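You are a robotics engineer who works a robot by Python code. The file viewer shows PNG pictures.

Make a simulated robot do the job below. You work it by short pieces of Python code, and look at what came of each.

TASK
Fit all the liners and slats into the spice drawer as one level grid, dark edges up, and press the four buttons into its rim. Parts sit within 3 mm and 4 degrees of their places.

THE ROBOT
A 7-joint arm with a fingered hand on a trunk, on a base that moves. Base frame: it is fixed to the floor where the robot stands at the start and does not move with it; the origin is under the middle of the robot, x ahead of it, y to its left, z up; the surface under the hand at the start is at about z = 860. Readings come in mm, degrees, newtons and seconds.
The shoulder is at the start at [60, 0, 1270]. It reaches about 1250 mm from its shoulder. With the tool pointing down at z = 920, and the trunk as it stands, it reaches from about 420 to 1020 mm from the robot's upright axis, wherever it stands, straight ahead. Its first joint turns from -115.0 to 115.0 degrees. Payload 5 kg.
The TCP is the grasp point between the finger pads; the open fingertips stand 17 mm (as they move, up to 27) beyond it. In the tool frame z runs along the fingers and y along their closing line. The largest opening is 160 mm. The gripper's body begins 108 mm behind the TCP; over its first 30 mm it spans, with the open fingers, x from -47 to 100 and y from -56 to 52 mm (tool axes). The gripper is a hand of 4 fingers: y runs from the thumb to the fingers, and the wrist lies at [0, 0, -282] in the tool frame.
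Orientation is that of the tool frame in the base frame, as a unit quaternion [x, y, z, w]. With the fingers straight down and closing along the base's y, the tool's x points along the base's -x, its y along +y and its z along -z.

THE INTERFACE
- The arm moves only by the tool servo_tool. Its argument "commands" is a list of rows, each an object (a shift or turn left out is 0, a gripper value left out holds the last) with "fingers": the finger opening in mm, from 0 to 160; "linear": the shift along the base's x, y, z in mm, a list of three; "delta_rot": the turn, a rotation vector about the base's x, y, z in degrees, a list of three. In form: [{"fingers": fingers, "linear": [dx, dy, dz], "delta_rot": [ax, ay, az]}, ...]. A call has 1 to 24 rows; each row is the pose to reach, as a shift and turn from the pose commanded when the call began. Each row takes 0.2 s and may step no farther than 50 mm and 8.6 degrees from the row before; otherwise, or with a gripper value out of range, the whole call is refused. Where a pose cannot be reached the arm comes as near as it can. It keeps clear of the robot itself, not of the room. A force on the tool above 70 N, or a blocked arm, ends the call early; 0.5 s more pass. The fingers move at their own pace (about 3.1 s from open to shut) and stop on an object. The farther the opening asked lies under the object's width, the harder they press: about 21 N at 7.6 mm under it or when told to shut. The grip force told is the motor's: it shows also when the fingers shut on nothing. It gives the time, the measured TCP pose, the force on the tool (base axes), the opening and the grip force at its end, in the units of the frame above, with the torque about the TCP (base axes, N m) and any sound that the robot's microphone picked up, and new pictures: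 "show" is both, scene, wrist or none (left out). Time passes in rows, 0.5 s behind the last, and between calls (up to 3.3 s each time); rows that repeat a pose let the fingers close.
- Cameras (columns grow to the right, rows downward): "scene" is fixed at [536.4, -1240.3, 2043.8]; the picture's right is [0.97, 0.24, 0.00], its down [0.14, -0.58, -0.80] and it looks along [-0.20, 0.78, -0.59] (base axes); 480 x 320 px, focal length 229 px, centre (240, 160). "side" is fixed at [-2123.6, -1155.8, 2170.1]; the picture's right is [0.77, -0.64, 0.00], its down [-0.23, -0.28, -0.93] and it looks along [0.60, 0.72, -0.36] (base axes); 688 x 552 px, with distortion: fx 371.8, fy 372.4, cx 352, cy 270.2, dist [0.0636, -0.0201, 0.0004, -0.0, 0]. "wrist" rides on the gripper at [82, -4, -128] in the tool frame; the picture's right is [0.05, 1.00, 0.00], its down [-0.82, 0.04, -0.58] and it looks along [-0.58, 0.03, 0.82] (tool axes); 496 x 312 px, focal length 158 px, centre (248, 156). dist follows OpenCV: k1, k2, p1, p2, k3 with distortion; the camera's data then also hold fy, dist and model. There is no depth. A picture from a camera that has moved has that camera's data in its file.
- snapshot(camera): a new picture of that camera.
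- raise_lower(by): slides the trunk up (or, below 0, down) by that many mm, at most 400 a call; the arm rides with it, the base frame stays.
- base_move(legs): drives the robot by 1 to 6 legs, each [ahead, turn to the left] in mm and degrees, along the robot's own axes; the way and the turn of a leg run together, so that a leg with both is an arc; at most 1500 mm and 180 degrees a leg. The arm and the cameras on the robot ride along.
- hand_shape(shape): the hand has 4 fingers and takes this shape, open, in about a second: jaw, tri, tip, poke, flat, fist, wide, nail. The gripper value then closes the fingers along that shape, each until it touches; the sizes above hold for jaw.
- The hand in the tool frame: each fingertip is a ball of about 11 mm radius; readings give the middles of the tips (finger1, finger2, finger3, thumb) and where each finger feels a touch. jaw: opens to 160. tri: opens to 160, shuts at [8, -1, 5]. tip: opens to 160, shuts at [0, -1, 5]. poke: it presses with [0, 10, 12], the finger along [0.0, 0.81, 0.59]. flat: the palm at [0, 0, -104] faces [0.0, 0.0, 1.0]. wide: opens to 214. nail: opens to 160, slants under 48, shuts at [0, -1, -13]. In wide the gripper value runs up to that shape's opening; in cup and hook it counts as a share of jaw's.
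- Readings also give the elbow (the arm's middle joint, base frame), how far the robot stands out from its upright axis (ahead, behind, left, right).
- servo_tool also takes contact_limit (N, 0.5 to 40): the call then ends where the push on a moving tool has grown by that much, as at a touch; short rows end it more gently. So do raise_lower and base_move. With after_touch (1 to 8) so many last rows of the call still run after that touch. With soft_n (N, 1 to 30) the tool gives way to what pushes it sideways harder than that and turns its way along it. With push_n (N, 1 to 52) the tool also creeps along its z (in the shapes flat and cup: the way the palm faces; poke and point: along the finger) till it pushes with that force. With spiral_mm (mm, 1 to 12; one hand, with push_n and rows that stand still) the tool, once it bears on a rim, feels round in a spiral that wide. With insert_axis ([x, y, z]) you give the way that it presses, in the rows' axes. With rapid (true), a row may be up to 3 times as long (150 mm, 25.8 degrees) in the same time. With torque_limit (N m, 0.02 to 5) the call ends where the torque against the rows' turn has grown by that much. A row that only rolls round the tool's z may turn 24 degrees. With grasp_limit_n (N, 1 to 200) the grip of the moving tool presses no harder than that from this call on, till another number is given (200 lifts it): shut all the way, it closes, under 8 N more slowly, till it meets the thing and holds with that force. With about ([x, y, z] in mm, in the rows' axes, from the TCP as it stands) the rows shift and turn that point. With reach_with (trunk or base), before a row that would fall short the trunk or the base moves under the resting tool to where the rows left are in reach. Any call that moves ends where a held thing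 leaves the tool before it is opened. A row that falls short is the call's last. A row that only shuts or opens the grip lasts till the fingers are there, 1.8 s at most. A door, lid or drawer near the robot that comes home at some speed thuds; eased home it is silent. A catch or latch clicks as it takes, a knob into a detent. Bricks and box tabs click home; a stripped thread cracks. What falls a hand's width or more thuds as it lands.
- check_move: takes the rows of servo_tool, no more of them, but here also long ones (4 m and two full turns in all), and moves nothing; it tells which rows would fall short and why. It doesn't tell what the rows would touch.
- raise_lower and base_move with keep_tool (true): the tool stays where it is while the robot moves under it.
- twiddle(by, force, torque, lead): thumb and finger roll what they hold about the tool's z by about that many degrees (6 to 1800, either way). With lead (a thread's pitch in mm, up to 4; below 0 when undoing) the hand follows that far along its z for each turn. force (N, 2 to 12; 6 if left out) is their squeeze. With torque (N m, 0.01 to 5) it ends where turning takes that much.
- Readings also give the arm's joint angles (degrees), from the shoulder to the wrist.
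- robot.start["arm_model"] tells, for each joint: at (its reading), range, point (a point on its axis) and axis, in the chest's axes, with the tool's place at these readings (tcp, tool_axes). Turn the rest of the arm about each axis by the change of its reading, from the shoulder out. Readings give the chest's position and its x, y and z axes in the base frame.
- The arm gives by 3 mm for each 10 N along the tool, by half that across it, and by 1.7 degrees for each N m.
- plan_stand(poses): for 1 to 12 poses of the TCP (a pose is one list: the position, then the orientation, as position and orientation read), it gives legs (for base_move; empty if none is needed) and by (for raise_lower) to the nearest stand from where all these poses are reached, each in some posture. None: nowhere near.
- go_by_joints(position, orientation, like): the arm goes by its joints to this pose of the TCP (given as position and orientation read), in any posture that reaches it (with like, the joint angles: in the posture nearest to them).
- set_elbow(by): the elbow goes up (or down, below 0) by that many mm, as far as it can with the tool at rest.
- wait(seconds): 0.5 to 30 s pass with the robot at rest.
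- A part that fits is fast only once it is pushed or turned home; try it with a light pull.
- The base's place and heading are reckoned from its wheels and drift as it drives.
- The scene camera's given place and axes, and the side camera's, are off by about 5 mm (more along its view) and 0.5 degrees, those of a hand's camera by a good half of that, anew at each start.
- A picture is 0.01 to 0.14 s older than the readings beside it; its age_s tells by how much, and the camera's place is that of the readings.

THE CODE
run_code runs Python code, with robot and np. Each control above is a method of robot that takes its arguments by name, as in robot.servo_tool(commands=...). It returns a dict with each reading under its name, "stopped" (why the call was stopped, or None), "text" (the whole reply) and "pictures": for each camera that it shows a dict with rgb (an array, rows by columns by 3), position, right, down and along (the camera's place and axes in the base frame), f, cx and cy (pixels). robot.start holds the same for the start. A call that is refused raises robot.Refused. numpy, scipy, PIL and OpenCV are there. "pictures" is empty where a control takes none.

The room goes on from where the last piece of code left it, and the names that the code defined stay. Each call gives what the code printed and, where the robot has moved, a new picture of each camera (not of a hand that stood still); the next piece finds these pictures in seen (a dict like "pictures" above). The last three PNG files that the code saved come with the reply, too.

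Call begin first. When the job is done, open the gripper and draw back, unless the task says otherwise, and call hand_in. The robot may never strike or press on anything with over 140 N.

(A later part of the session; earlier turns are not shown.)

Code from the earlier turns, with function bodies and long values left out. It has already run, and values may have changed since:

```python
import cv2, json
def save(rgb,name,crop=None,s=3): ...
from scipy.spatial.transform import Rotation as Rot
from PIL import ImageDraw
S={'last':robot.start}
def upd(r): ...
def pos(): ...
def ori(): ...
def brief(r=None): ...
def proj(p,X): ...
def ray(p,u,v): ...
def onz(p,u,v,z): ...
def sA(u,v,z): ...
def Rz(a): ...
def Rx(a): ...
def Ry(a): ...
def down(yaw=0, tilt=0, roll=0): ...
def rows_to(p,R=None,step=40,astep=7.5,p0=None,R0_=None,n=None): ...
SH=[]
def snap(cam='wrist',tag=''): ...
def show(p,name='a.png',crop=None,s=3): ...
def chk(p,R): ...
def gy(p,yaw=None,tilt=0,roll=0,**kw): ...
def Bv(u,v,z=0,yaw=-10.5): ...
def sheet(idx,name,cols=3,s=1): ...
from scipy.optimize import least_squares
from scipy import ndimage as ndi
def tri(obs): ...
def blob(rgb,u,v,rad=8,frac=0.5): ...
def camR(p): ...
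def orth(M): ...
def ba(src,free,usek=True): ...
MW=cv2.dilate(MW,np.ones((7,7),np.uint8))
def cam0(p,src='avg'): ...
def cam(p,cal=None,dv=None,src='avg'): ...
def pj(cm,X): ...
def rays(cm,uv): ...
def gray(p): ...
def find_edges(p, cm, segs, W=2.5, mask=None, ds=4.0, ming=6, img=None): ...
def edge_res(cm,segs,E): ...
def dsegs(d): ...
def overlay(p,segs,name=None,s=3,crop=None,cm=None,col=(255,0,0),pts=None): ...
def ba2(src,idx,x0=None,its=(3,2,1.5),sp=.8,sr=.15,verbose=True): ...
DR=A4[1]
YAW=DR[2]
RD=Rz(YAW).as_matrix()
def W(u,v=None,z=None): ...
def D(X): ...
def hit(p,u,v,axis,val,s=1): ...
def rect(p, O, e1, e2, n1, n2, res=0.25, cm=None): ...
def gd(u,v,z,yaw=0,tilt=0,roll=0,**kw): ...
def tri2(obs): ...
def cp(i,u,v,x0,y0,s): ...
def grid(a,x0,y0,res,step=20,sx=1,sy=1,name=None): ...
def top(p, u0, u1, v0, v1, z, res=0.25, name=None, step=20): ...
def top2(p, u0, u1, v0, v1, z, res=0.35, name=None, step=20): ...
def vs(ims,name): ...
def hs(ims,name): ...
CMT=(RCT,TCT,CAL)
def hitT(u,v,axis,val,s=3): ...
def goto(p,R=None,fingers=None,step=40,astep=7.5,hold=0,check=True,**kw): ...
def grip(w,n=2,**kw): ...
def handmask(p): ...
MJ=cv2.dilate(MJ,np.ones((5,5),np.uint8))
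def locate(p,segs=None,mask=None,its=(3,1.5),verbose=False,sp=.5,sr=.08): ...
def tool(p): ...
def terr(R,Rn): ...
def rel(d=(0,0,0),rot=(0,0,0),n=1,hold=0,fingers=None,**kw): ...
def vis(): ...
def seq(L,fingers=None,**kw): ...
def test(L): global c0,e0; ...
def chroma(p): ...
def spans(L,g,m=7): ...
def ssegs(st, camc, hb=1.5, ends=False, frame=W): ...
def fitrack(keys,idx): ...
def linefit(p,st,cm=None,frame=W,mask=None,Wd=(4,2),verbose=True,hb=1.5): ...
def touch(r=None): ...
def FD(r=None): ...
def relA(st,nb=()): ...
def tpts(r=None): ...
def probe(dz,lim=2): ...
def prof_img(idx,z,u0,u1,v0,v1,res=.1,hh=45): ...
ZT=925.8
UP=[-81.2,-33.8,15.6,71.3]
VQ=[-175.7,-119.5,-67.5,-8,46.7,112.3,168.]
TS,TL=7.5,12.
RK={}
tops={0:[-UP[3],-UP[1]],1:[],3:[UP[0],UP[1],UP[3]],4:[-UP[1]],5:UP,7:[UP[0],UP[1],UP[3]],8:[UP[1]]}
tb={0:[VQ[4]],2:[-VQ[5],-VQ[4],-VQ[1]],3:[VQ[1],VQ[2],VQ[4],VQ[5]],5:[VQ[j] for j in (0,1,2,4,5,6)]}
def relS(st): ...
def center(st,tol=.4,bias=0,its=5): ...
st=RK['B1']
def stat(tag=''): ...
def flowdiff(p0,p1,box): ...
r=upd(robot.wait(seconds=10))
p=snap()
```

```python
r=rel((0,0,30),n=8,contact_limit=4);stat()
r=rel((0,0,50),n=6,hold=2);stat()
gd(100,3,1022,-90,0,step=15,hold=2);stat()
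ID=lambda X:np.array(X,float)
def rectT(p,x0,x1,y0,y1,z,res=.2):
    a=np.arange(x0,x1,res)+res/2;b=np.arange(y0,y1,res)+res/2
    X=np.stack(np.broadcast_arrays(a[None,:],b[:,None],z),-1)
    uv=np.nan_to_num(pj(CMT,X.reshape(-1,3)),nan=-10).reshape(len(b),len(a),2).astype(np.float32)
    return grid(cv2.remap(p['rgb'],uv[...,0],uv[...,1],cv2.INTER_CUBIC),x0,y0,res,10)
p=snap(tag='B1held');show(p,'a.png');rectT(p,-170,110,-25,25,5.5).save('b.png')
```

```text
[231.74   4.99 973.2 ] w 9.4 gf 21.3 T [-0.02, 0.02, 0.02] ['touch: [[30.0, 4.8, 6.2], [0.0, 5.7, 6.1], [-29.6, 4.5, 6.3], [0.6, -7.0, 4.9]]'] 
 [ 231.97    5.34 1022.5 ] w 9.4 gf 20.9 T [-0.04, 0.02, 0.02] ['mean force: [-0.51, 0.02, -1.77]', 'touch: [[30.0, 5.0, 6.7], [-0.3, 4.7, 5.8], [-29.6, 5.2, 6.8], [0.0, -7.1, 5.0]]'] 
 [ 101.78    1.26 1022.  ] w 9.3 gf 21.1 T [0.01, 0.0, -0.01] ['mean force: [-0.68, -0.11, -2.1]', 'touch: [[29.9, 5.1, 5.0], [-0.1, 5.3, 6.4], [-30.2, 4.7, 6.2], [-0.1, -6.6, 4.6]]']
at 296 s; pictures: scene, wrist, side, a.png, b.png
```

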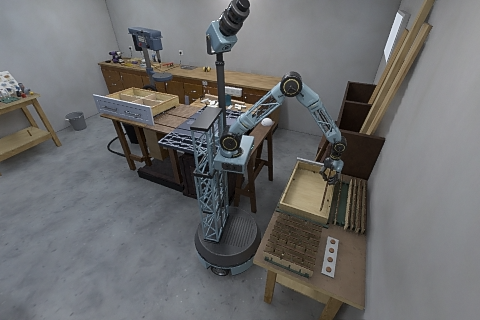

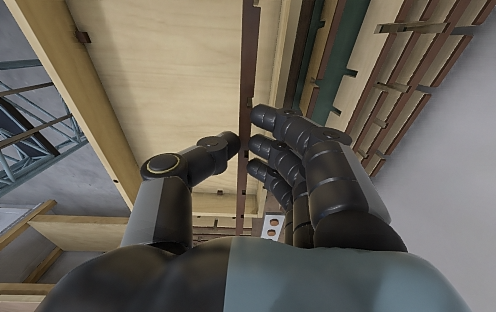

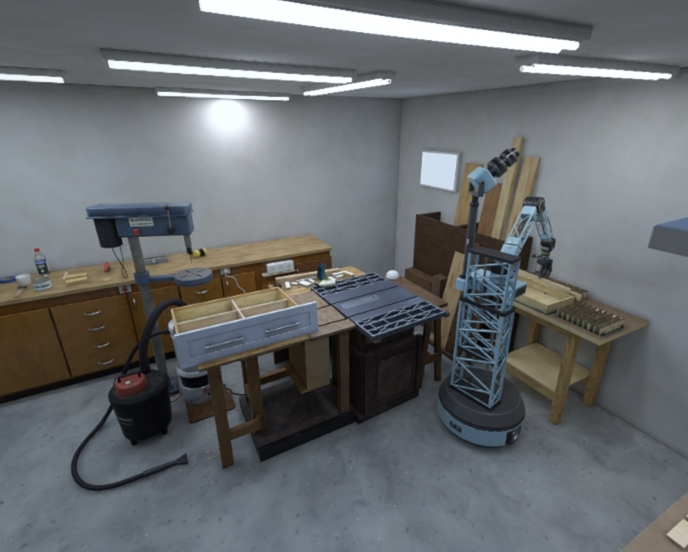

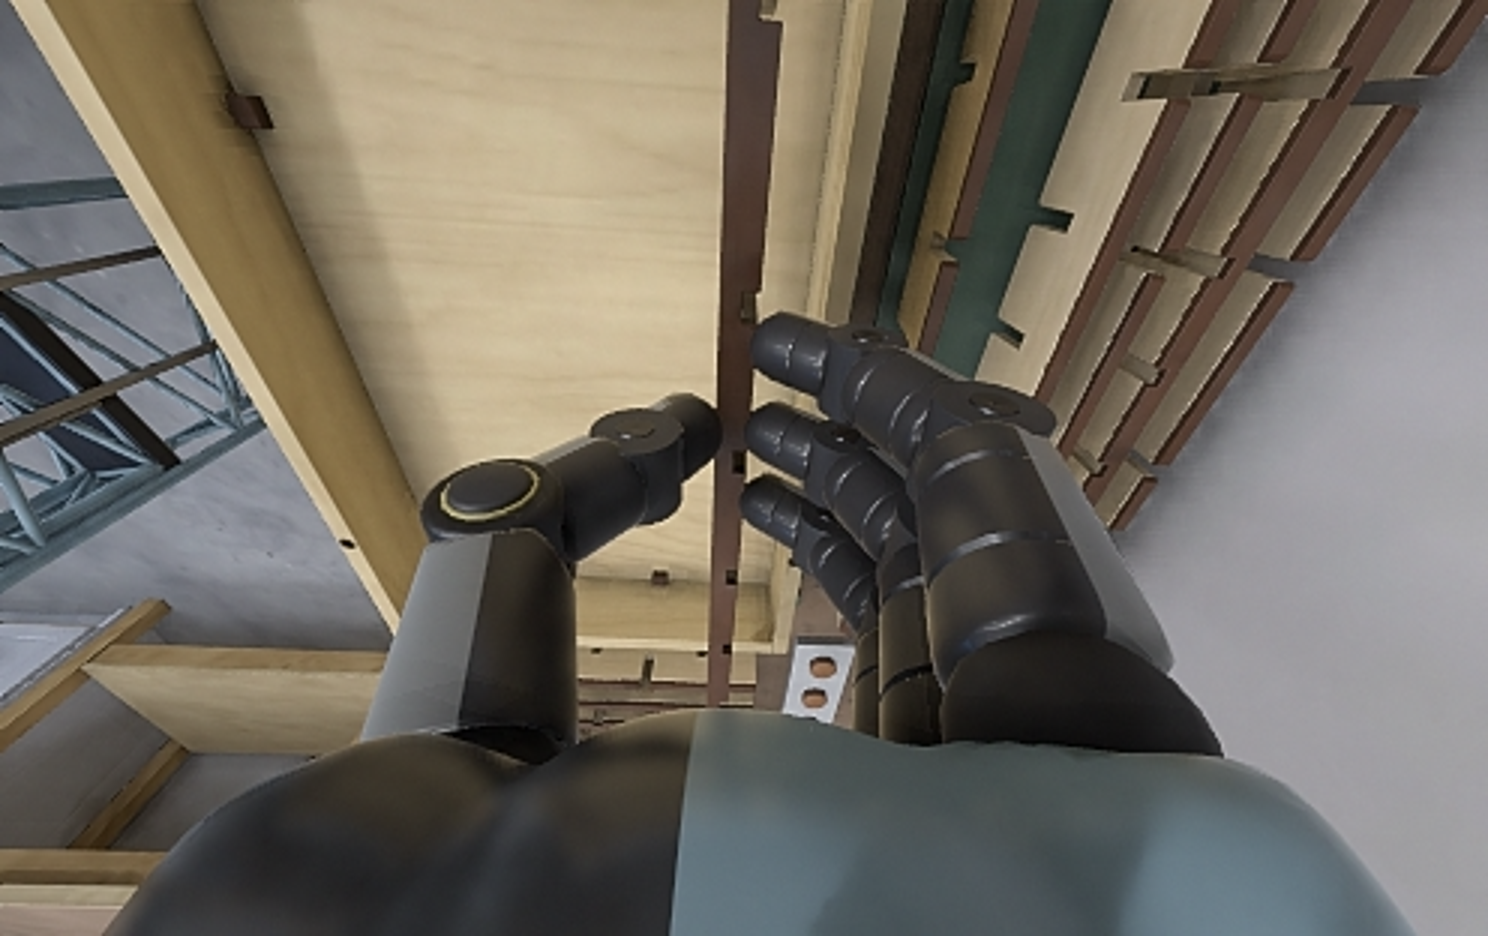

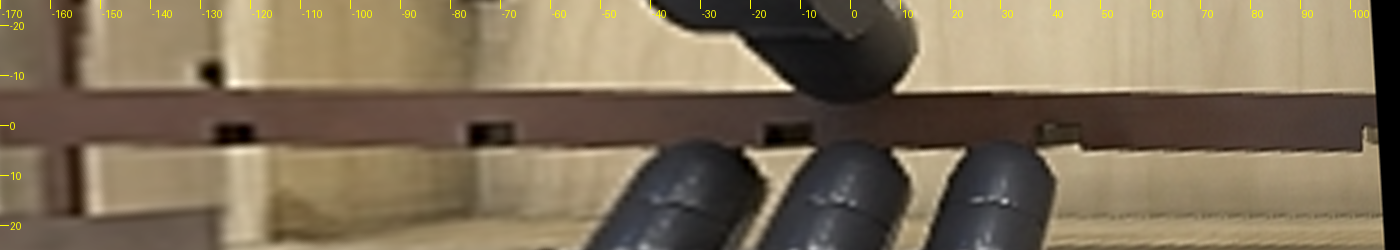

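```python
ims=[]
for i in (29,32,28,34,37,38):
    a=rect(SH[i],[225.4,-130,900],[0,1,0],[0,0,-1],260,40,.18);ims.append(grid(a,-130,900,.18,10,1,-1))
vs(ims,'a.png')
ims=[]
for i,uu in ((12,-139.7),(14,-139.7),(7,-139.7),(2,139.7),(3,139.7)):
    a=rect(SH[i],[uu+12*(-np.sign(uu)),-130,895],[0,1,0],[0,0,-1],260,30,.18);ims.append(grid(a,-130,895,.18,10,1,-1))
vs(ims,'b.png')
ims=[]
for i,vv in ((9,-227.6),(11,-227.6),(5,227.6),(7,227.6),(24,-397.5),(23,-397.5),(16,-529.7),(17,-529.7)):
    a=rect(SH[i],[-130,vv,895],[1,0,0],[0,0,-1],260,32,.18);ims.append(grid(a,-130,895,.18,10,1,-1))
vs(ims,'c.png')
```

```text
at 296 s; pictures: a.png, b.png, c.png
```

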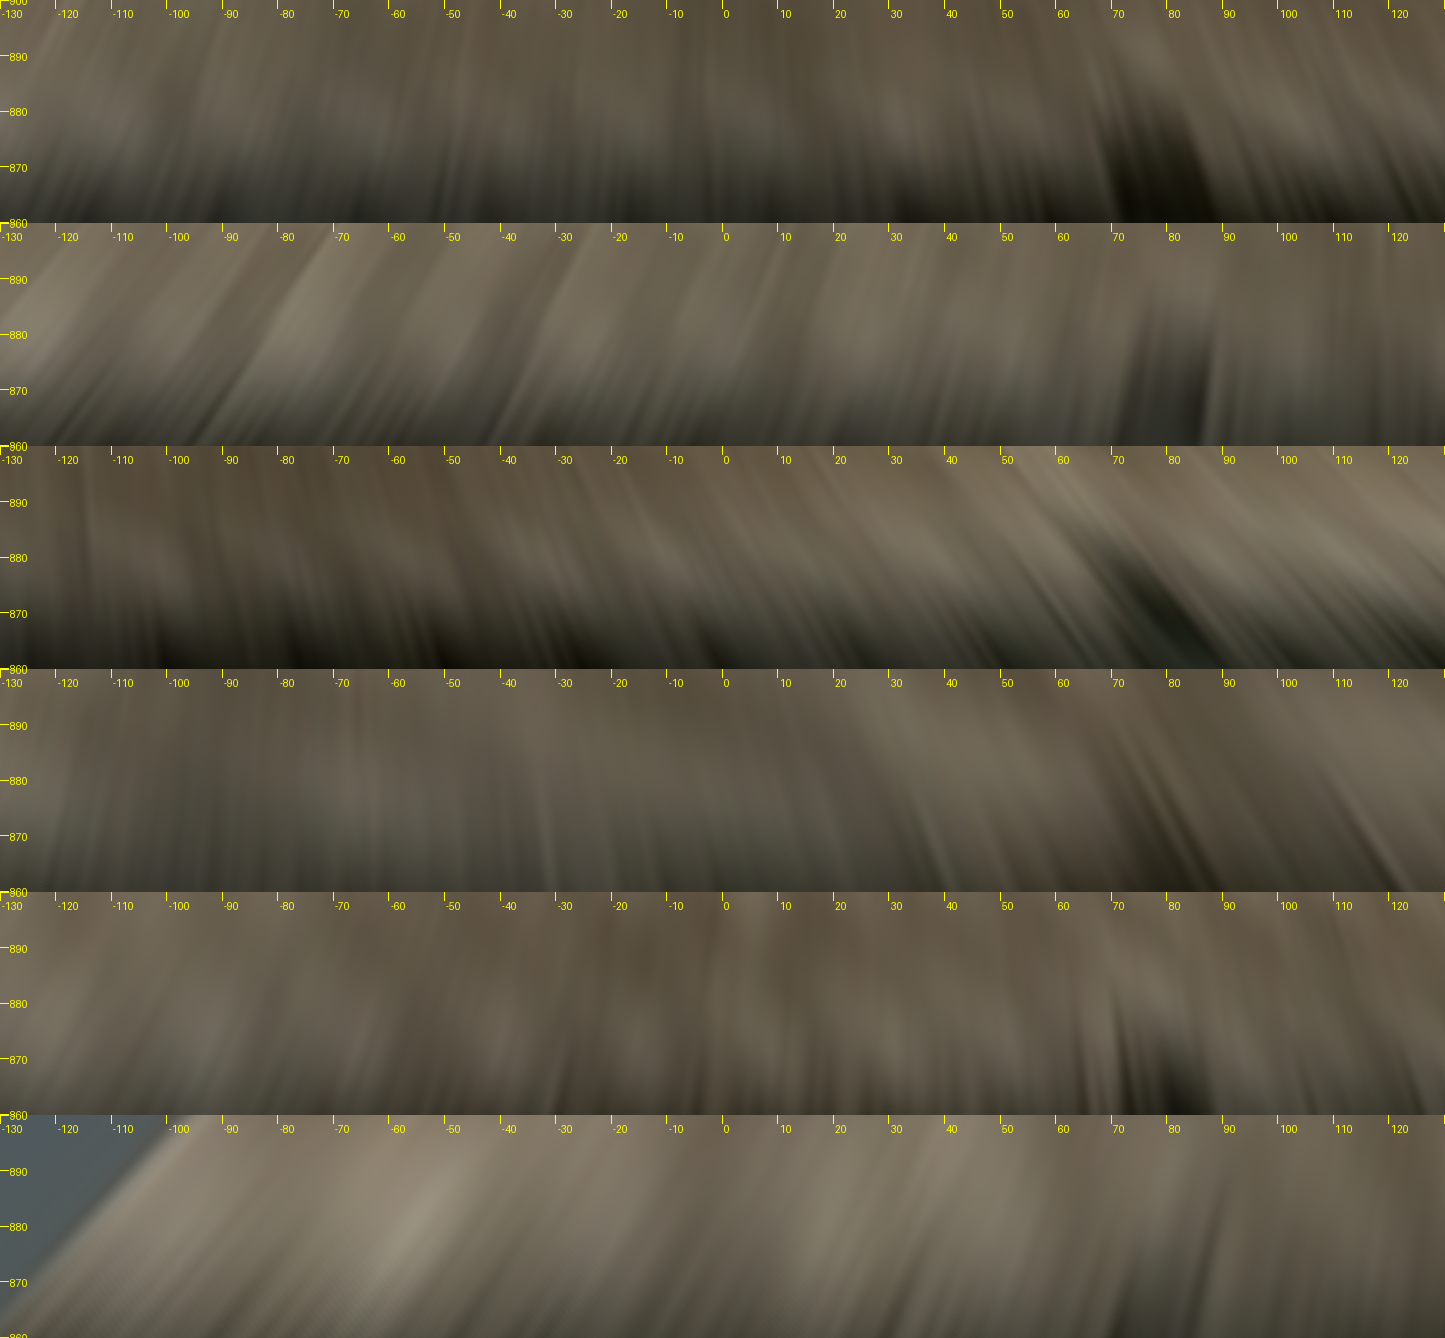

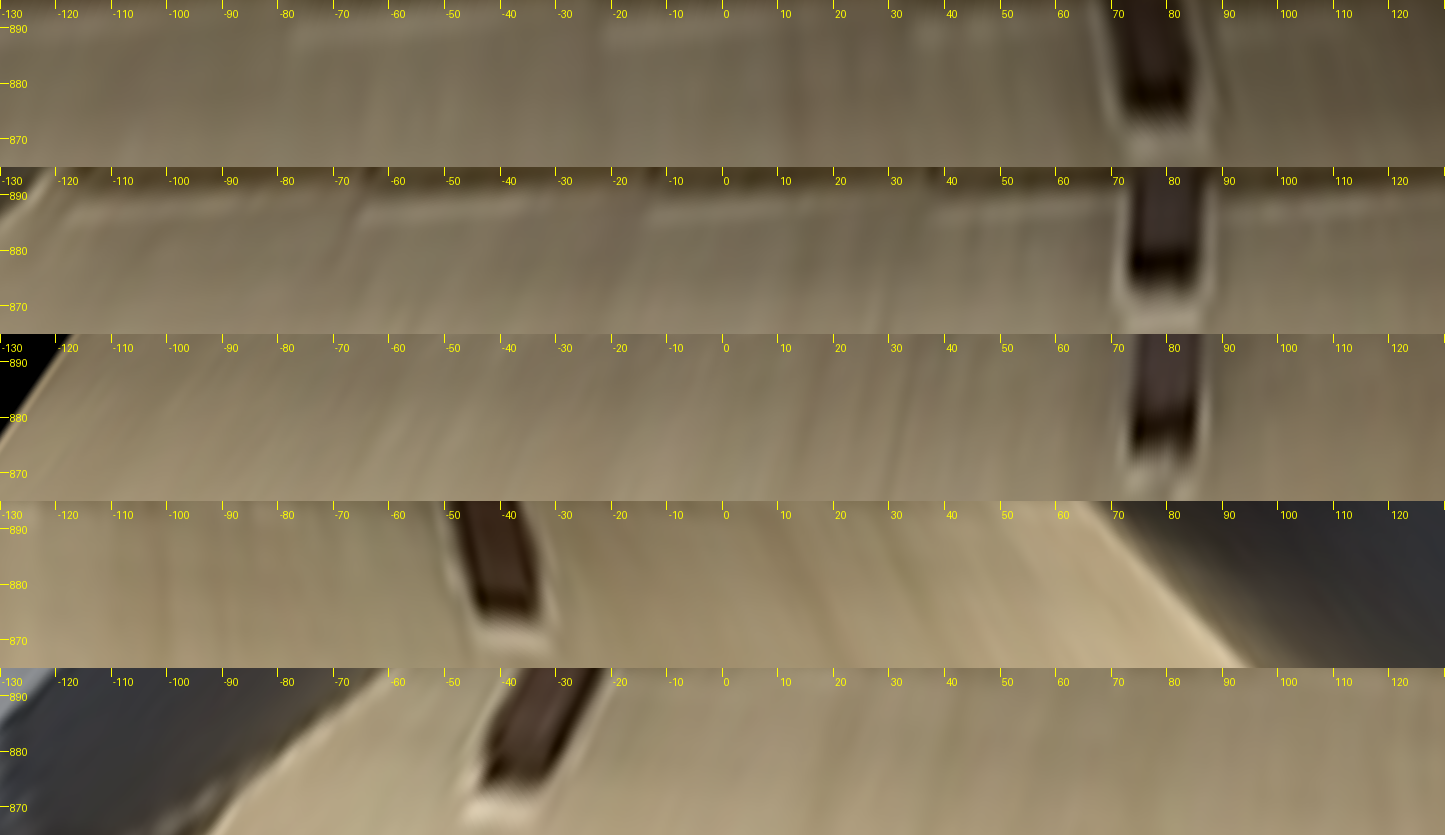

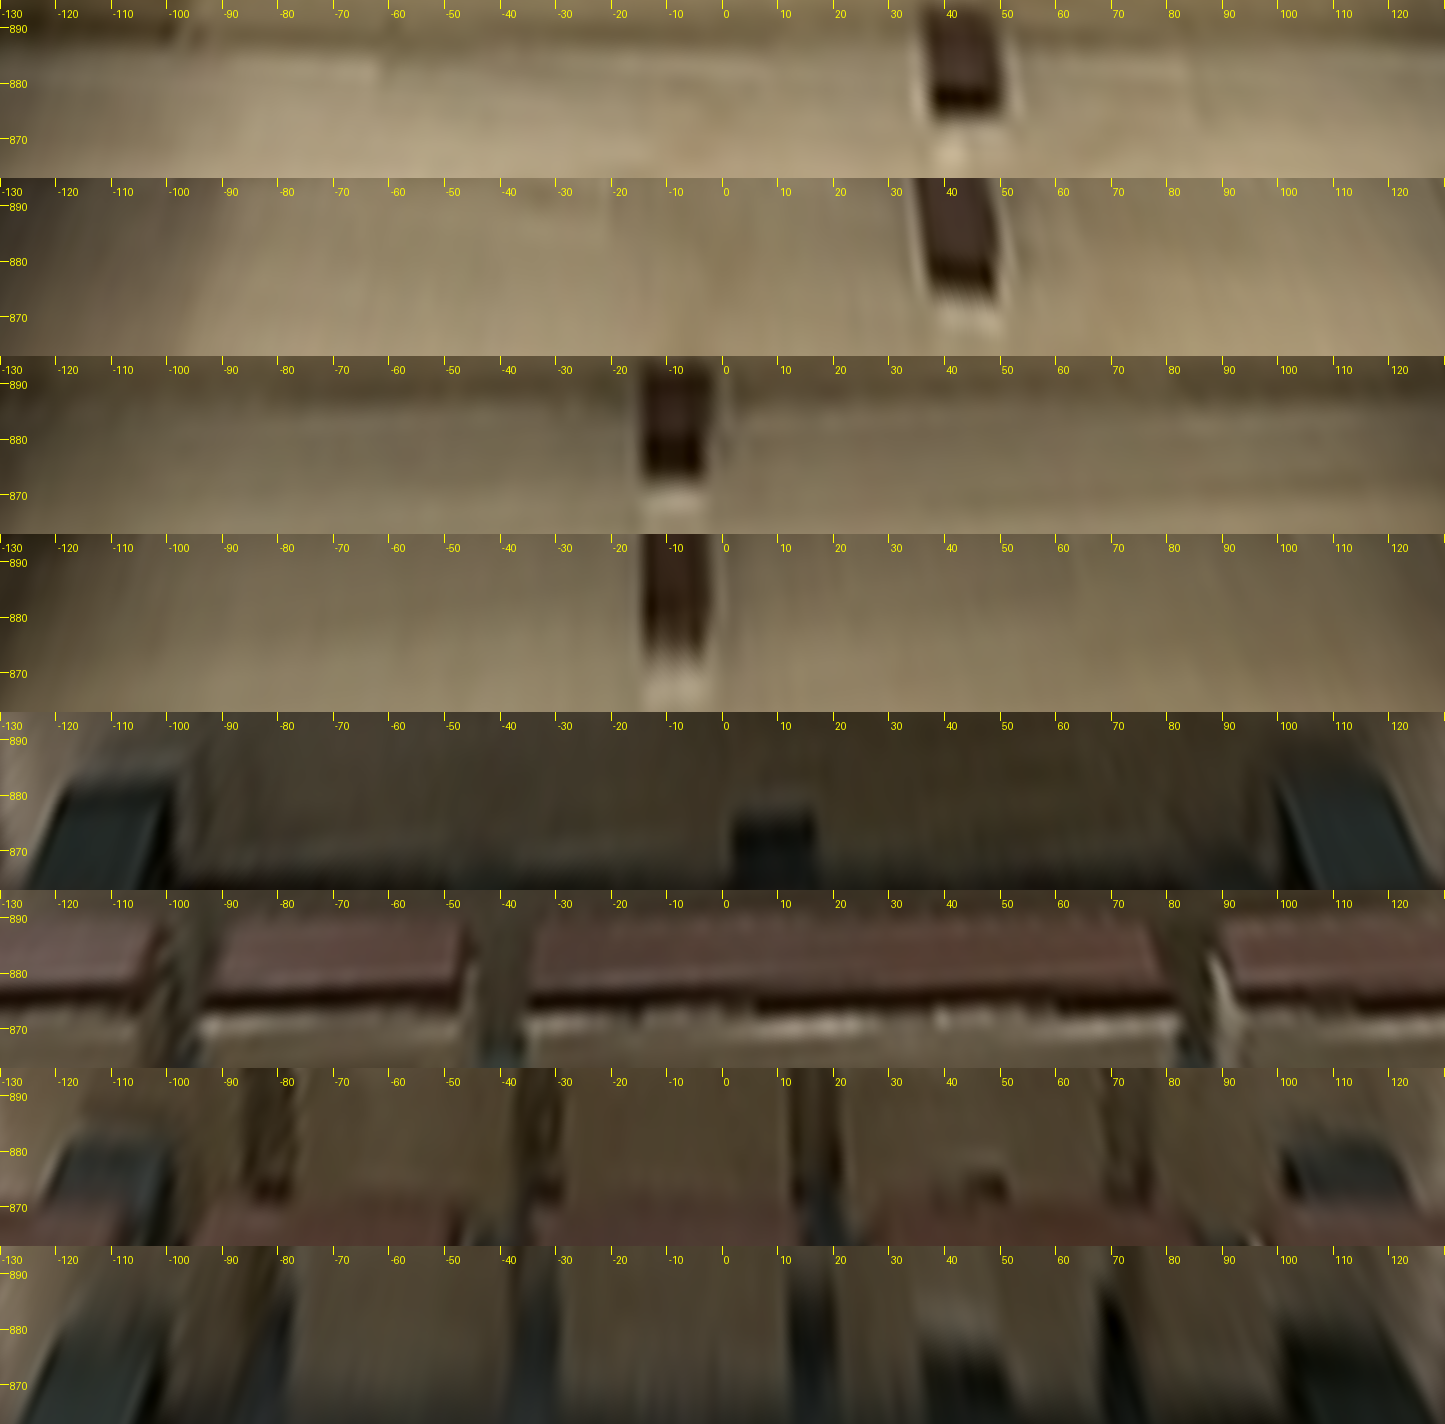

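```python
def sampleT(p,X):
    uv=np.nan_to_num(pj(CMT,X.reshape(-1,3)),nan=-10)
    out=np.stack([ndi.map_coordinates(p['rgb'][...,c].astype(float),[uv[:,1],uv[:,0]],order=1,cval=np.nan) for c in range(3)],-1)
    return out.reshape(X.shape[:-1]+(3,))
def inhand(p,H,verbose=True,name=None):
    # H: dict c (tool), yaw (deg about tool z), pitch, t, L, gaps (along tool x, from centre), gy (lateral place of gaps)
    H=dict(H);H['c']=np.array(H['c'],float)
    for it in range(2):
        R=(Rz(H['yaw'])*Ry(H['pitch'])).as_matrix()
        st=dict(c=H['c'],R=R,t=H['t'],L=H['L'],g=(H['gaps'],H['gaps']))
        def mk(x):
            s=dict(st);s['c']=st['c']+R[:,1]*x[0];s['R']=R@Rz(x[1]).as_matrix();s['t']=st['t']+x[2]
            sg=ssegs(s,s['c'],0,frame=ID);return [(a,b,0,n) for a,b,_,n in sg]
        x=np.zeros(3)
        for w in (2.5,1.3):
            E=find_edges(p,CMT,mk(x),w,MJ,ds=3,ming=5)
            s=least_squares(lambda x:np.r_[edge_res(CMT,mk(x),E)/.2,x/[3,1,.5]],x,loss='soft_l1');x=s.x
        H['c']=H['c']+R[:,1]*x[0];H['yaw']+=x[1]
    R=(Rz(H['yaw'])*Ry(H['pitch'])).as_matrix();obs=[]
    for g in H['gaps']:
        xx=H['c'][0]+g
        if not -135<xx<96: continue
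        s=np.arange(-14,14.01,.1)
        X=H['c']+(g+s)[:,None,None]*R[:,0]+(H['gy']+np.array([-.7,0,.7]))[None,:,None]*R[:,1]
        col=sampleT(p,X).mean(1)
        if np.isnan(col).any(): continue
        ref=np.median(col[np.abs(s)>9],0);d=np.linalg.norm(col-ref,axis=1)
        d=np.minimum(d,np.percentile(d[np.abs(s)<5],40))
        w=np.convolve(d,np.ones(95)/95,'same');m=np.abs(s)<4
        top_=w[m]>w[m].max()*.97;obs.append((g,s[m][top_].mean(),w[m].max()))
    H['obs']=obs
    if obs:
        def res(y):
            r=[]
            for g,o,w in obs:
                Xo=H['c']+(g+o)*R[:,0];Xm=H['c']+g*R[:,0]+[y[0],0,y[1]]
                r.append((pj(CMT,Xm)[0,1]-pj(CMT,Xo)[0,1])/.35)
            return np.r_[r,y[0]/2,y[1]/.7]
        y=least_squares(res,[0,0],loss='soft_l1').x;H['c']=H['c']+[y[0],0,y[1]]
    if verbose: print('in hand c',H['c'],'yaw %.2f dt %.2f'%(H['yaw'],x[2]),'gaps',np.round(obs,1).tolist())
    if name:
        im=rectT(p,-170,110,-20,20,H['c'][2]);dr=ImageDraw.Draw(im)
        for g in list(H['gaps'])+[-H['L'],H['L']]:
            X=H['c']+g*R[:,0];px=(X[0]+170)/.2;dr.line([px,30,px,170],fill=(0,255,0))
        for sg in (-1,1):
            A=H['c']-300*R[:,0]+sg*H['t']/2*R[:,1];B=H['c']+300*R[:,0]+sg*H['t']/2*R[:,1]
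            dr.line([(A[0]+170)/.2,(A[1]+20)/.2,(B[0]+170)/.2,(B[1]+20)/.2],fill=(255,0,0))
        im.save(name)
    return H
HD=dict(c=[-5,-1,6],yaw=0,pitch=0,t=TL,L=238.7,gaps=VQ,gy=3.6)
HD=inhand(p,HD,name='a.png')
MH=MJ.copy();cv2.fillPoly(MH,[np.array([(236,0),(266,0),(250,240),(231,240)])],1)
def dsegs2():
    sg=dsegs(DR);return sg
LM=dsegs2()
def tool_for(cD,Rs,H):
    RT=Rz(H['yaw'])*Ry(H['pitch'])*Rx(H.get('roll',0));Rtool=Rs*RT.inv()
    return W(cD)-Rtool.apply(H['c']),Rtool
def strip_now(p,H):
    c,R=tool(p);RT=(Rz(H['yaw'])*Ry(H['pitch'])*Rx(H.get('roll',0))).as_matrix()
    return D(c+R@H['c']),R@RT
def look(keep=False):
    p=snap();locate(p,LM,MH)
    if not keep: SH.pop()
    return p
def servo(c,R,tol=(.35,.35,.8),rtol=.12,its=8,verbose=True,**kw):
    for k in range(its):
        p=look();c1,R1=tool(p);e=(c-c1)@RD;er=-terr(R1,R)
        if (np.abs(e)<tol).all() and np.abs(er).max()<rtol: break
        g=1 if np.abs(e).max()>2 else .75
        n=int(max(1,np.ceil(np.linalg.norm(e)/12),np.ceil(np.linalg.norm(er)/4)))
        r=rel(e*g,er*(1 if np.abs(er).max()>.3 else .75),n=n,hold=1,**kw)
        if r['stopped']: print('STOP',r['stopped']);p=look();break
    if verbose: print('servo its',k,'err',e,er)
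    return p
def TD(r=None):
    r=r or S['last'];return np.array(r['ft_torque'])@RD
def MF(r=None):
    r=r or S['last'];return np.array(r.get('mean force',r['contact_force']))@RD
def rep(p,H,Rs):
    c,R=strip_now(p,H);print('strip',c,terr(R,Rs),'F',MF().round(1),'T',TD().round(2),S['last']['grip_width'])
Rs=down(YAW-90)
c,R=tool_for([-105,0,1003],Rs,HD);goto(c,R,step=15)
c,R=tool_for([-105,0,996],Rs,HD);p=servo(c,R);rep(p,HD,Rs);overlay(p,LM,'b.png')
```

```text
in hand c [-4.83 -0.88  6.18] yaw 0.21 dt -0.24 gaps [[-119.5, 0.9, 75.1], [-67.5, 0.1, 64.8], [-8.0, 0.3, 64.7], [46.7, 0.2, 9.0]]
servo its 7 err [0.68 0.24 0.63] [ 0.08 -0.03  0.33]
strip [-105.71   -0.25  995.38] [-0.08  0.03 -0.33] F [-0.4 -0.5 -2.1] T [-0.   -0.04 -0.03] 9.3
at 304 s; pictures: scene, wrist, side, a.png, b.png
```

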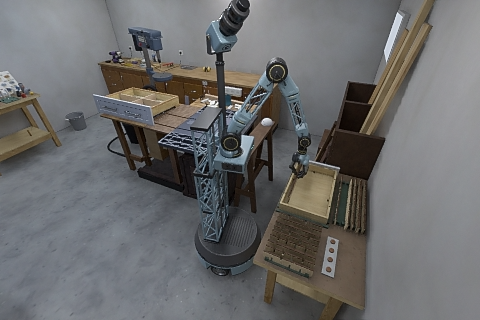

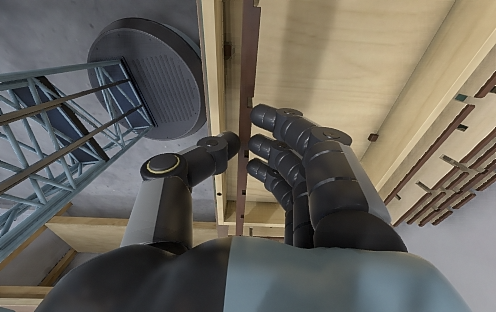

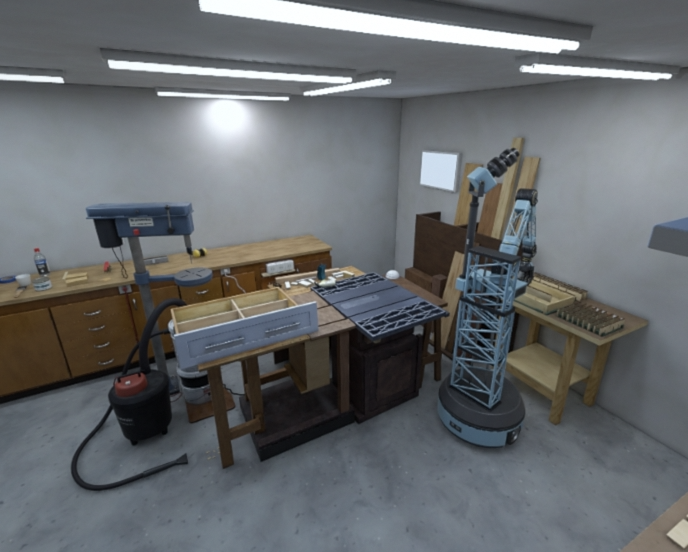

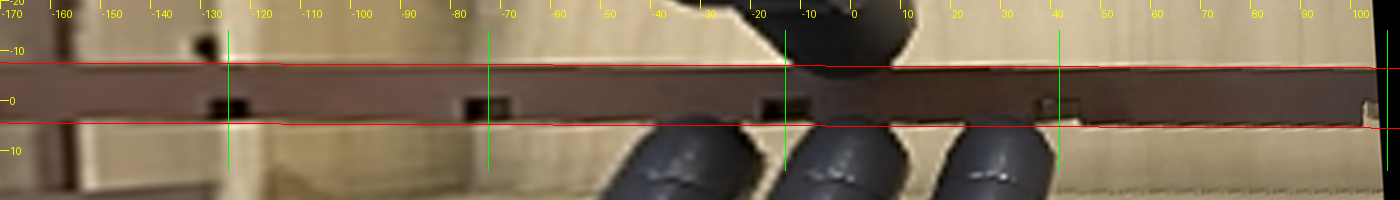

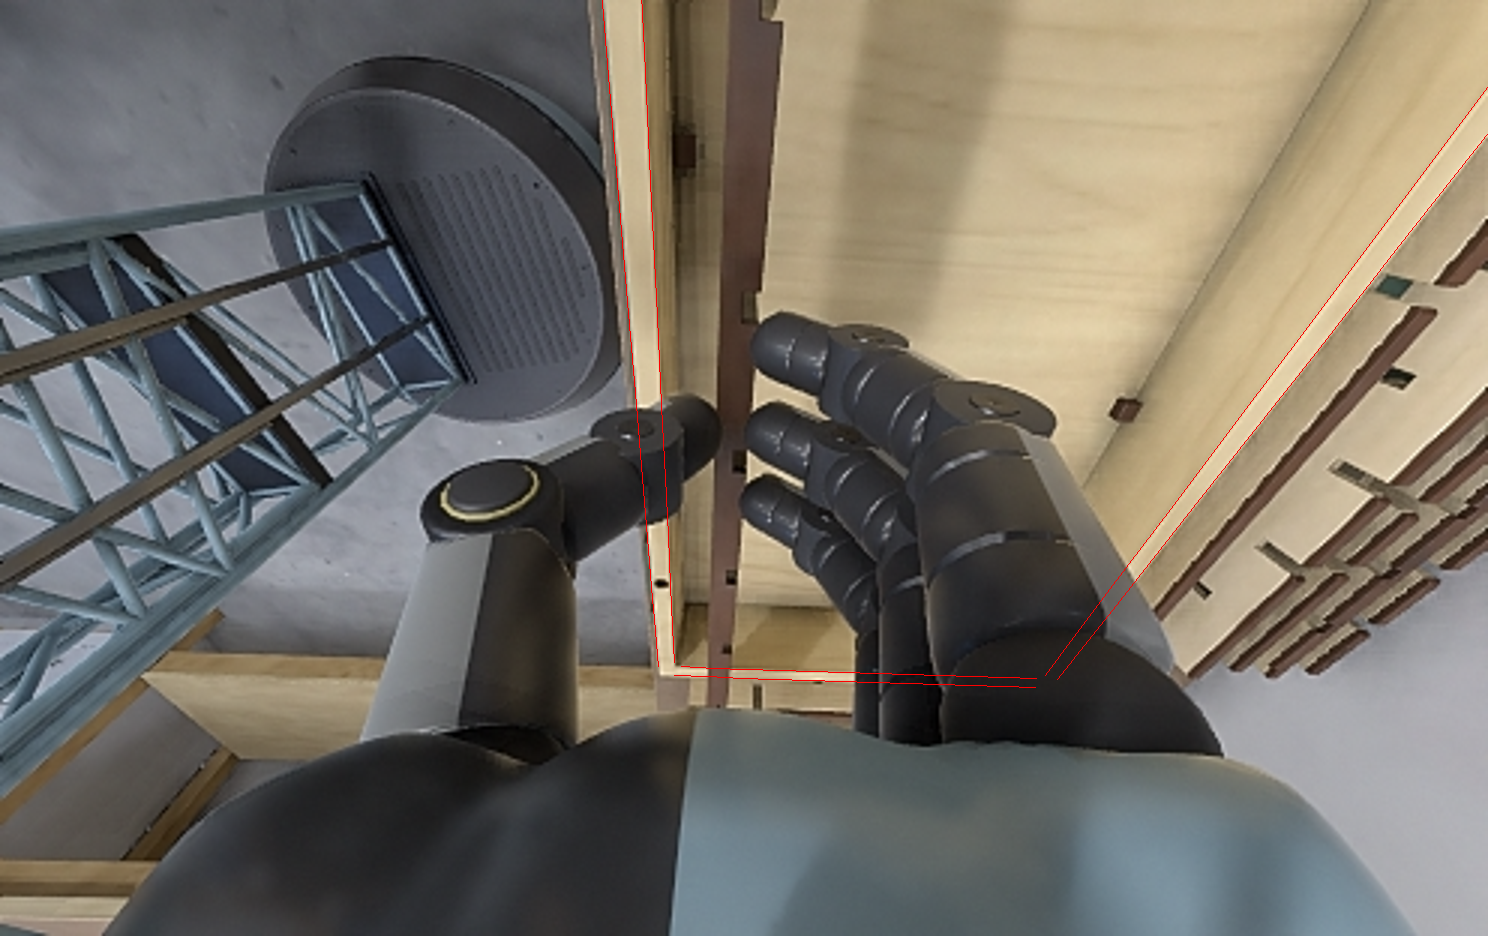

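```python
ZF=872.2
KEY=np.array([79.3,-38.2,43.3,-8.5,12,12,10.])
def ksegs(K,camc,which=(0,1,2,3)):
    out=[];w,dp,h=K[4:]
    for j in which:
        o,e,n=[(np.array([-DR[3],K[0],0]),np.array([0,1.,0]),np.array([1.,0,0])),(np.array([DR[3],K[1],0]),np.array([0,1.,0]),np.array([-1.,0,0])),(np.array([K[2],-DR[4],0]),np.array([1.,0,0]),np.array([0,1.,0])),(np.array([K[3],DR[4],0]),np.array([1.,0,0]),np.array([0,-1.,0]))][j]
        for sg in (-1,1):
            a=o+sg*e*w/2;z=ZF if (camc-a)@(sg*e)>0 else ZF+h;a=a+[0,0,z]
            out.append((W(a+n*2.5),W(a+n*(dp-2.5)),1,RD@(sg*e)))
        a=o+n*dp;z=ZF if (camc-a)@n>0 else ZF+h;a=a+[0,0,z]
        out.append((W(a-e*(w/2-2.5)),W(a+e*(w/2-2.5)),1,RD@n))
    return out
ii=[i for i in range(1,15) if i!=10]
for w_ in (2,1.3):
    cs={i:D(cam(SH[i])[1]) for i in ii};K0=KEY.copy()
    EE={i:find_edges(SH[i],cam(SH[i]),ksegs(KEY,cs[i]),w_,MW,ds=2,ming=10) for i in ii}
    s=least_squares(lambda K:np.concatenate([edge_res(cam(SH[i]),ksegs(K,cs[i]),EE[i])/.2 for i in ii]),KEY,loss='soft_l1');KEY=s.x
print(KEY,np.median(np.abs(s.fun))*.2)
S['keys']=(0,1,2,3);S['extra']=lambda cc:[]
def locate2(p,its=(3,1.5),verbose=False,sp=.55,sr=.07):
    dv=np.zeros(6);cc=D(cam(p,None,dv)[1]);s1=dsegs(DR);s2=ksegs(KEY,cc,S['keys'])+S['extra'](cc)
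    for Wd in its:
        cm=cam(p,None,dv);E=find_edges(p,cm,s1,Wd,MH,ds=6);E2=find_edges(p,cm,s2,min(Wd,2),MH,ds=1.5,ming=8) if s2 else []
        def f(x):
            cm=cam(p,None,x);return np.r_[edge_res(cm,s1,E)/.4,edge_res(cm,s2,E2)/.3 if len(E2) else [],x/np.array([sp]*3+[sr]*3)]
        s=least_squares(f,dv,loss='soft_l1');dv=s.x
    p['dv']=dv;p['cov']=np.linalg.inv(s.jac.T@s.jac)
    if verbose: print('locate n',len(E),len(E2),'dv',dv,'sd',np.sqrt(np.diag(p['cov'])))
    return dv
def look(keep=False,verbose=False):
    p=snap();locate2(p,verbose=verbose)
    if not keep: SH.pop()
    return p
p=look(verbose=True);rep(p,HD,Rs)
for a in (.15,.15,.15,.15,.15,-.15,-.15,-.15,-.15,-.15,-.15,.15,.15,.15):
    rel((0,0,0),(0,0,a),hold=1);p=look();print(a,S['last']['joint angles'][6],end=' ');rep(p,HD,Rs)
```

```text
[ 79.1  -37.99  44.41  -8.63  12.53  11.42   7.71] 0.11280341671312606
locate n 177 16 dv [ 0.59  0.04  1.35 -0.04  0.01  0.03] sd [0.26 0.29 0.24 0.04 0.05 0.03]
strip [-104.47    0.81  996.81] [-0.11  0.06  0.15] F [-0.4 -0.5 -2.1] T [-0.   -0.04 -0.03] 9.3
0.15 13.3 strip [-104.08   -0.17  996.76] [-0.11  0.03  0.14] F [-1.   0.1 -1.8] T [-0.01  0.01  0.02] 9.3
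0.15 13.3 strip [-103.71   -0.38  996.12] [-0.09  0.07  0.16] F [-1.  -0.3 -2. ] T [ 0.07 -0.06 -0.02] 9.3
0.15 12.9 strip [-103.73   -0.23  996.36] [-0.08  0.05  0.63] F [-0.7  0.2 -2.8] T [ 0.01 -0.02  0.03] 9.3
0.15 12.9 strip [-103.68   -0.24  996.38] [-0.08  0.05  0.65] F [-0.1  0.9 -2.3] T [0.02 0.02 0.02] 9.3
0.15 12.9 strip [-103.7    -0.33  996.34] [-0.08  0.04  0.65] F [-0.9  0.2 -1.7] T [ 0.   -0.02 -0.04] 9.3
-0.15 12.9 strip [-103.71   -0.38  996.33] [-0.07  0.04  0.65] F [ 0.3  0.5 -2.1] T [ 0.   -0.01 -0.05] 9.3
-0.15 12.9 strip [-103.7    -0.35  996.34] [-0.08  0.04  0.65] F [-0.7 -0.6 -2.4] T [ 0.05 -0.   -0.02] 9.3
-0.15 12.9 strip [-103.63   -0.1   996.56] [-0.08  0.05  0.64] F [ 0.3  0.8 -2.1] T [-0.02  0.02  0.  ] 9.2
-0.15 13.3 strip [-103.69    0.16  996.75] [-0.08  0.02  0.16] F [-0.3  0.6 -1.5] T [ 0.01 -0.01 -0.02] 9.2
-0.15 13.3 strip [-104.48    0.06  995.88] [-0.13  0.01  0.15] F [ 0.3  0.3 -1.6] T [-0.01 -0.    0.03] 9.2
-0.15 13.3 strip [-104.35    0.22  996.1 ] [-0.13 -0.    0.15] F [ 0.1  0.1 -2.5] T [ 0.02  0.   -0.01] 9.2
0.15 13.3 strip [-104.36    0.18  996.08] [-0.13 -0.    0.15] F [ 0.1  0.1 -1.6] T [0.01 0.01 0.01] 9.2
0.15 13.3 strip [-104.35    0.18  996.09] [-0.13 -0.    0.15] F [-0.  -0.5 -2.1] T [ 0.02 -0.03  0.01] 9.2
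0.15 13.3 strip [-104.36    0.06  996.07] [-0.12 -0.01  0.16] F [ 0.4 -0.5 -2.9] T [-0.01 -0.02  0.  ] 9.2
at 311 s; pictures: scene, wrist, side
```

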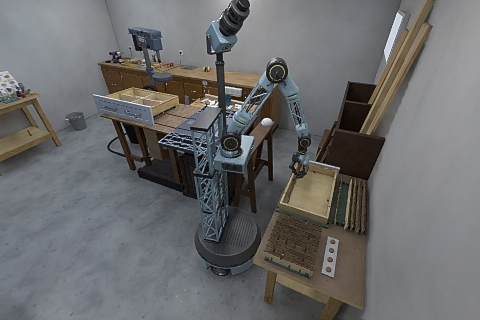

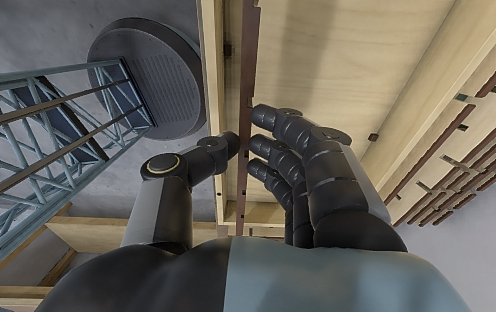

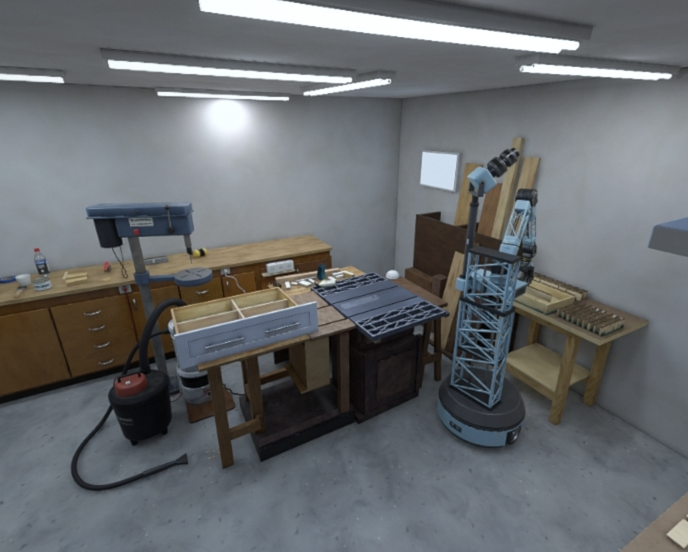

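```python
def descend(H,Rs,target,zend,step=1.5,Fw=None,dF=1.1,dT=.13,gain=(.5,.5),verbose=True,dead=.25):
    # lower strip top to zend, steering u,v toward target; stop on force/torque
    p=look();c,R=strip_now(p,H);Fw=H['wt'] if Fw is None else Fw
    while c[2]>zend+.4:
        e=np.array(target[:2])-c[:2];e=np.where(np.abs(e)>dead,e*gain,0)
        dz=min(step,c[2]-zend+.3)
        r=rel((*e,-dz),n=max(1,int(dz/1.5)),hold=2);p=look();c,R=strip_now(p,H)
        if verbose: rep(p,H,Rs)
        if r['stopped'] or MF()[2]+Fw>dF or np.abs(TD()[:2]-H.get('T0',0)).max()>dT: print('CONTACT',r['stopped']);return p,False
    return p,True
HD['wt']=2.1
p,ok=descend(HD,Rs,(-104,0),984)
```

```text
strip [-103.73   -0.38  994.56] [-0.09  0.05  0.15] F [-0.2 -0.2 -2.2] T [0.04 0.02 0.02] 9.2
strip [-103.53   -0.52  993.83] [-0.08  0.07  0.18] F [-0.6 -0.1 -1.8] T [ 0.02 -0.01  0.  ] 9.2
strip [-103.84    0.61  992.05] [-0.08  0.05  0.18] F [-0.1 -0.4 -2.3] T [ 0.01  0.02 -0.02] 9.2
strip [-104.3    -0.31  990.11] [-0.09  0.06  0.16] F [-0.2  0.2 -2.4] T [-0.    0.02 -0.01] 9.2
strip [-104.62    0.49  988.22] [-0.08  0.04  0.17] F [-0.1  0.3 -1.7] T [ 0.   -0.02  0.  ] 9.2
strip [-104.03   -0.28  986.37] [-0.11  0.05  0.16] F [ 0.  -0.1 -2.3] T [-0.02 -0.    0.01] 9.2
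strip [-103.83   -0.43  985.5 ] [-0.08  0.02  0.16] F [-0.3 -0.2 -2.7] T [ 0.01 -0.01 -0.06] 9.2
strip [-104.62   -0.48  983.94] [-0.08  0.08  0.17] F [ 0.2 -0.  -2.4] T [-0.   -0.03  0.02] 9.2
at 317 s; pictures: scene, wrist, side
```

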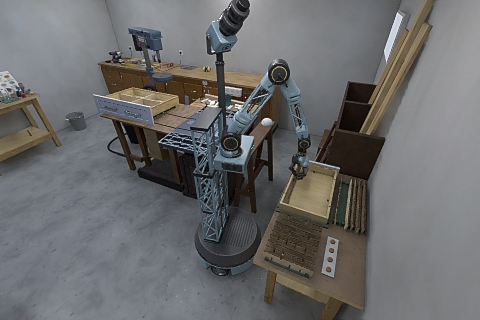

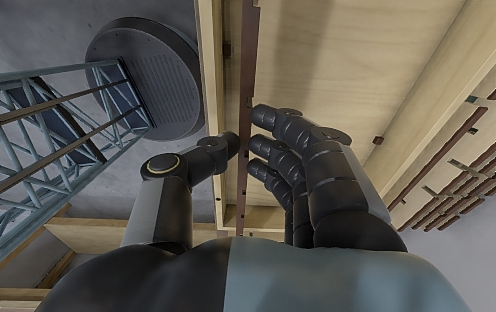

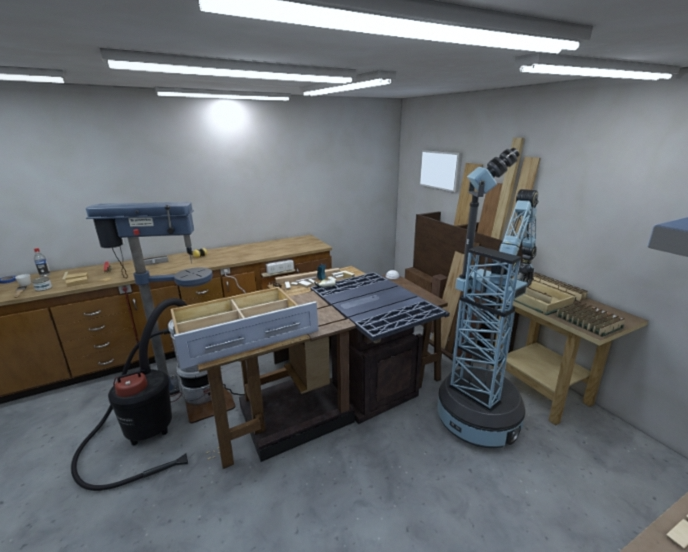

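```python
def RDr(axis,a): return Rot.from_rotvec(np.radians(a)*(RD@np.array(axis,float)))
def step_to(cD,Rs,H,gain=1.,n=2):
    p=S.get('lp') or look()
    c,R=tool_for(cD,Rs,H);c1,R1=tool(p);e=(c-c1)@RD;er=-terr(R1,R)
    e[1]*=.6
    r=rel(e,er,n=n,hold=2);p=look();S['lp']=p;rep(p,H,Rs);return p
S['lp']=None
for th,z in [(2,979),(5,974),(8,969),(11,964),(14,959),(17,954),(20,949),(23,944),(26,939),(26,935),(26,932.5)]:
    Rs_=RDr([0,1,0],th)*Rs;print(th,end=' ');p=step_to([-104.5,0,z],Rs_,HD)
    if MF()[2]+2.1>1.2 or abs(TD()[0])>.15: print('contact');break
show(p,'a.png');inhand(p,HD)
```

```text
2 strip [-103.96    0.7   979.38] [ 0.19 -0.21  0.16] F [-0.4 -0.1 -1.9] T [ 0.   -0.01  0.  ] 9.2
5 strip [-104.72    0.71  974.66] [0.13 0.34 0.2 ] F [ 0.1 -0.2 -1.9] T [-0.02  0.02 -0.01] 9.2
8 strip [-104.04    0.21  968.57] [-0.24 -0.05 -0.07] F [-0.1 -0.  -2.1] T [ 0.01 -0.01  0.02] 9.2
11 strip [-104.2    -0.29  964.41] [ 0.24 -0.11 -0.1 ] F [ 0.1 -0.9 -1.7] T [ 0.03 -0.03  0.  ] 9.2
14 strip [-104.61   -0.36  957.89] [ 0.04  0.19 -0.18] F [ 0.4 -0.9 -1.5] T [-0.01 -0.03  0.02] 9.2
17 strip [-104.3    -0.3   955.22] [-0.23 -0.    0.27] F [-0.  -0.1 -1.9] T [ 0.   -0.02  0.06] 9.2
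20 strip [-104.93   -0.91  948.42] [ 0.36 -0.02 -0.23] F [ 0.3 -2.9 -1.2] T [ 0.04 -0.02  0.  ] 9.3
23 strip [-104.91   -0.39  943.66] [-0.3  -0.19  0.12] F [ 0.  -2.  -1.9] T [ 0.02 -0.04  0.01] 9.2
26 strip [-104.09   -0.77  938.88] [ 0.18  0.04 -0.02] F [ 0.9 -3.7 -1.4] T [ 0.03 -0.05 -0.02] 9.3
26 strip [-104.41   -0.61  934.88] [ 0.12  0.1  -0.03] F [ 0.6 -4.9  0.9] T [ 0.02 -0.02  0.  ] 9.1
contact
in hand c [-6.19 -0.89  8.68] yaw -0.57 dt -0.87 gaps [[-119.5, 2.4, 4.9], [-67.5, 1.8, 32.1], [-8.0, 0.9, 44.6], [46.7, -1.2, 24.4]]
at 326 s; pictures: scene, wrist, side, a.png
```

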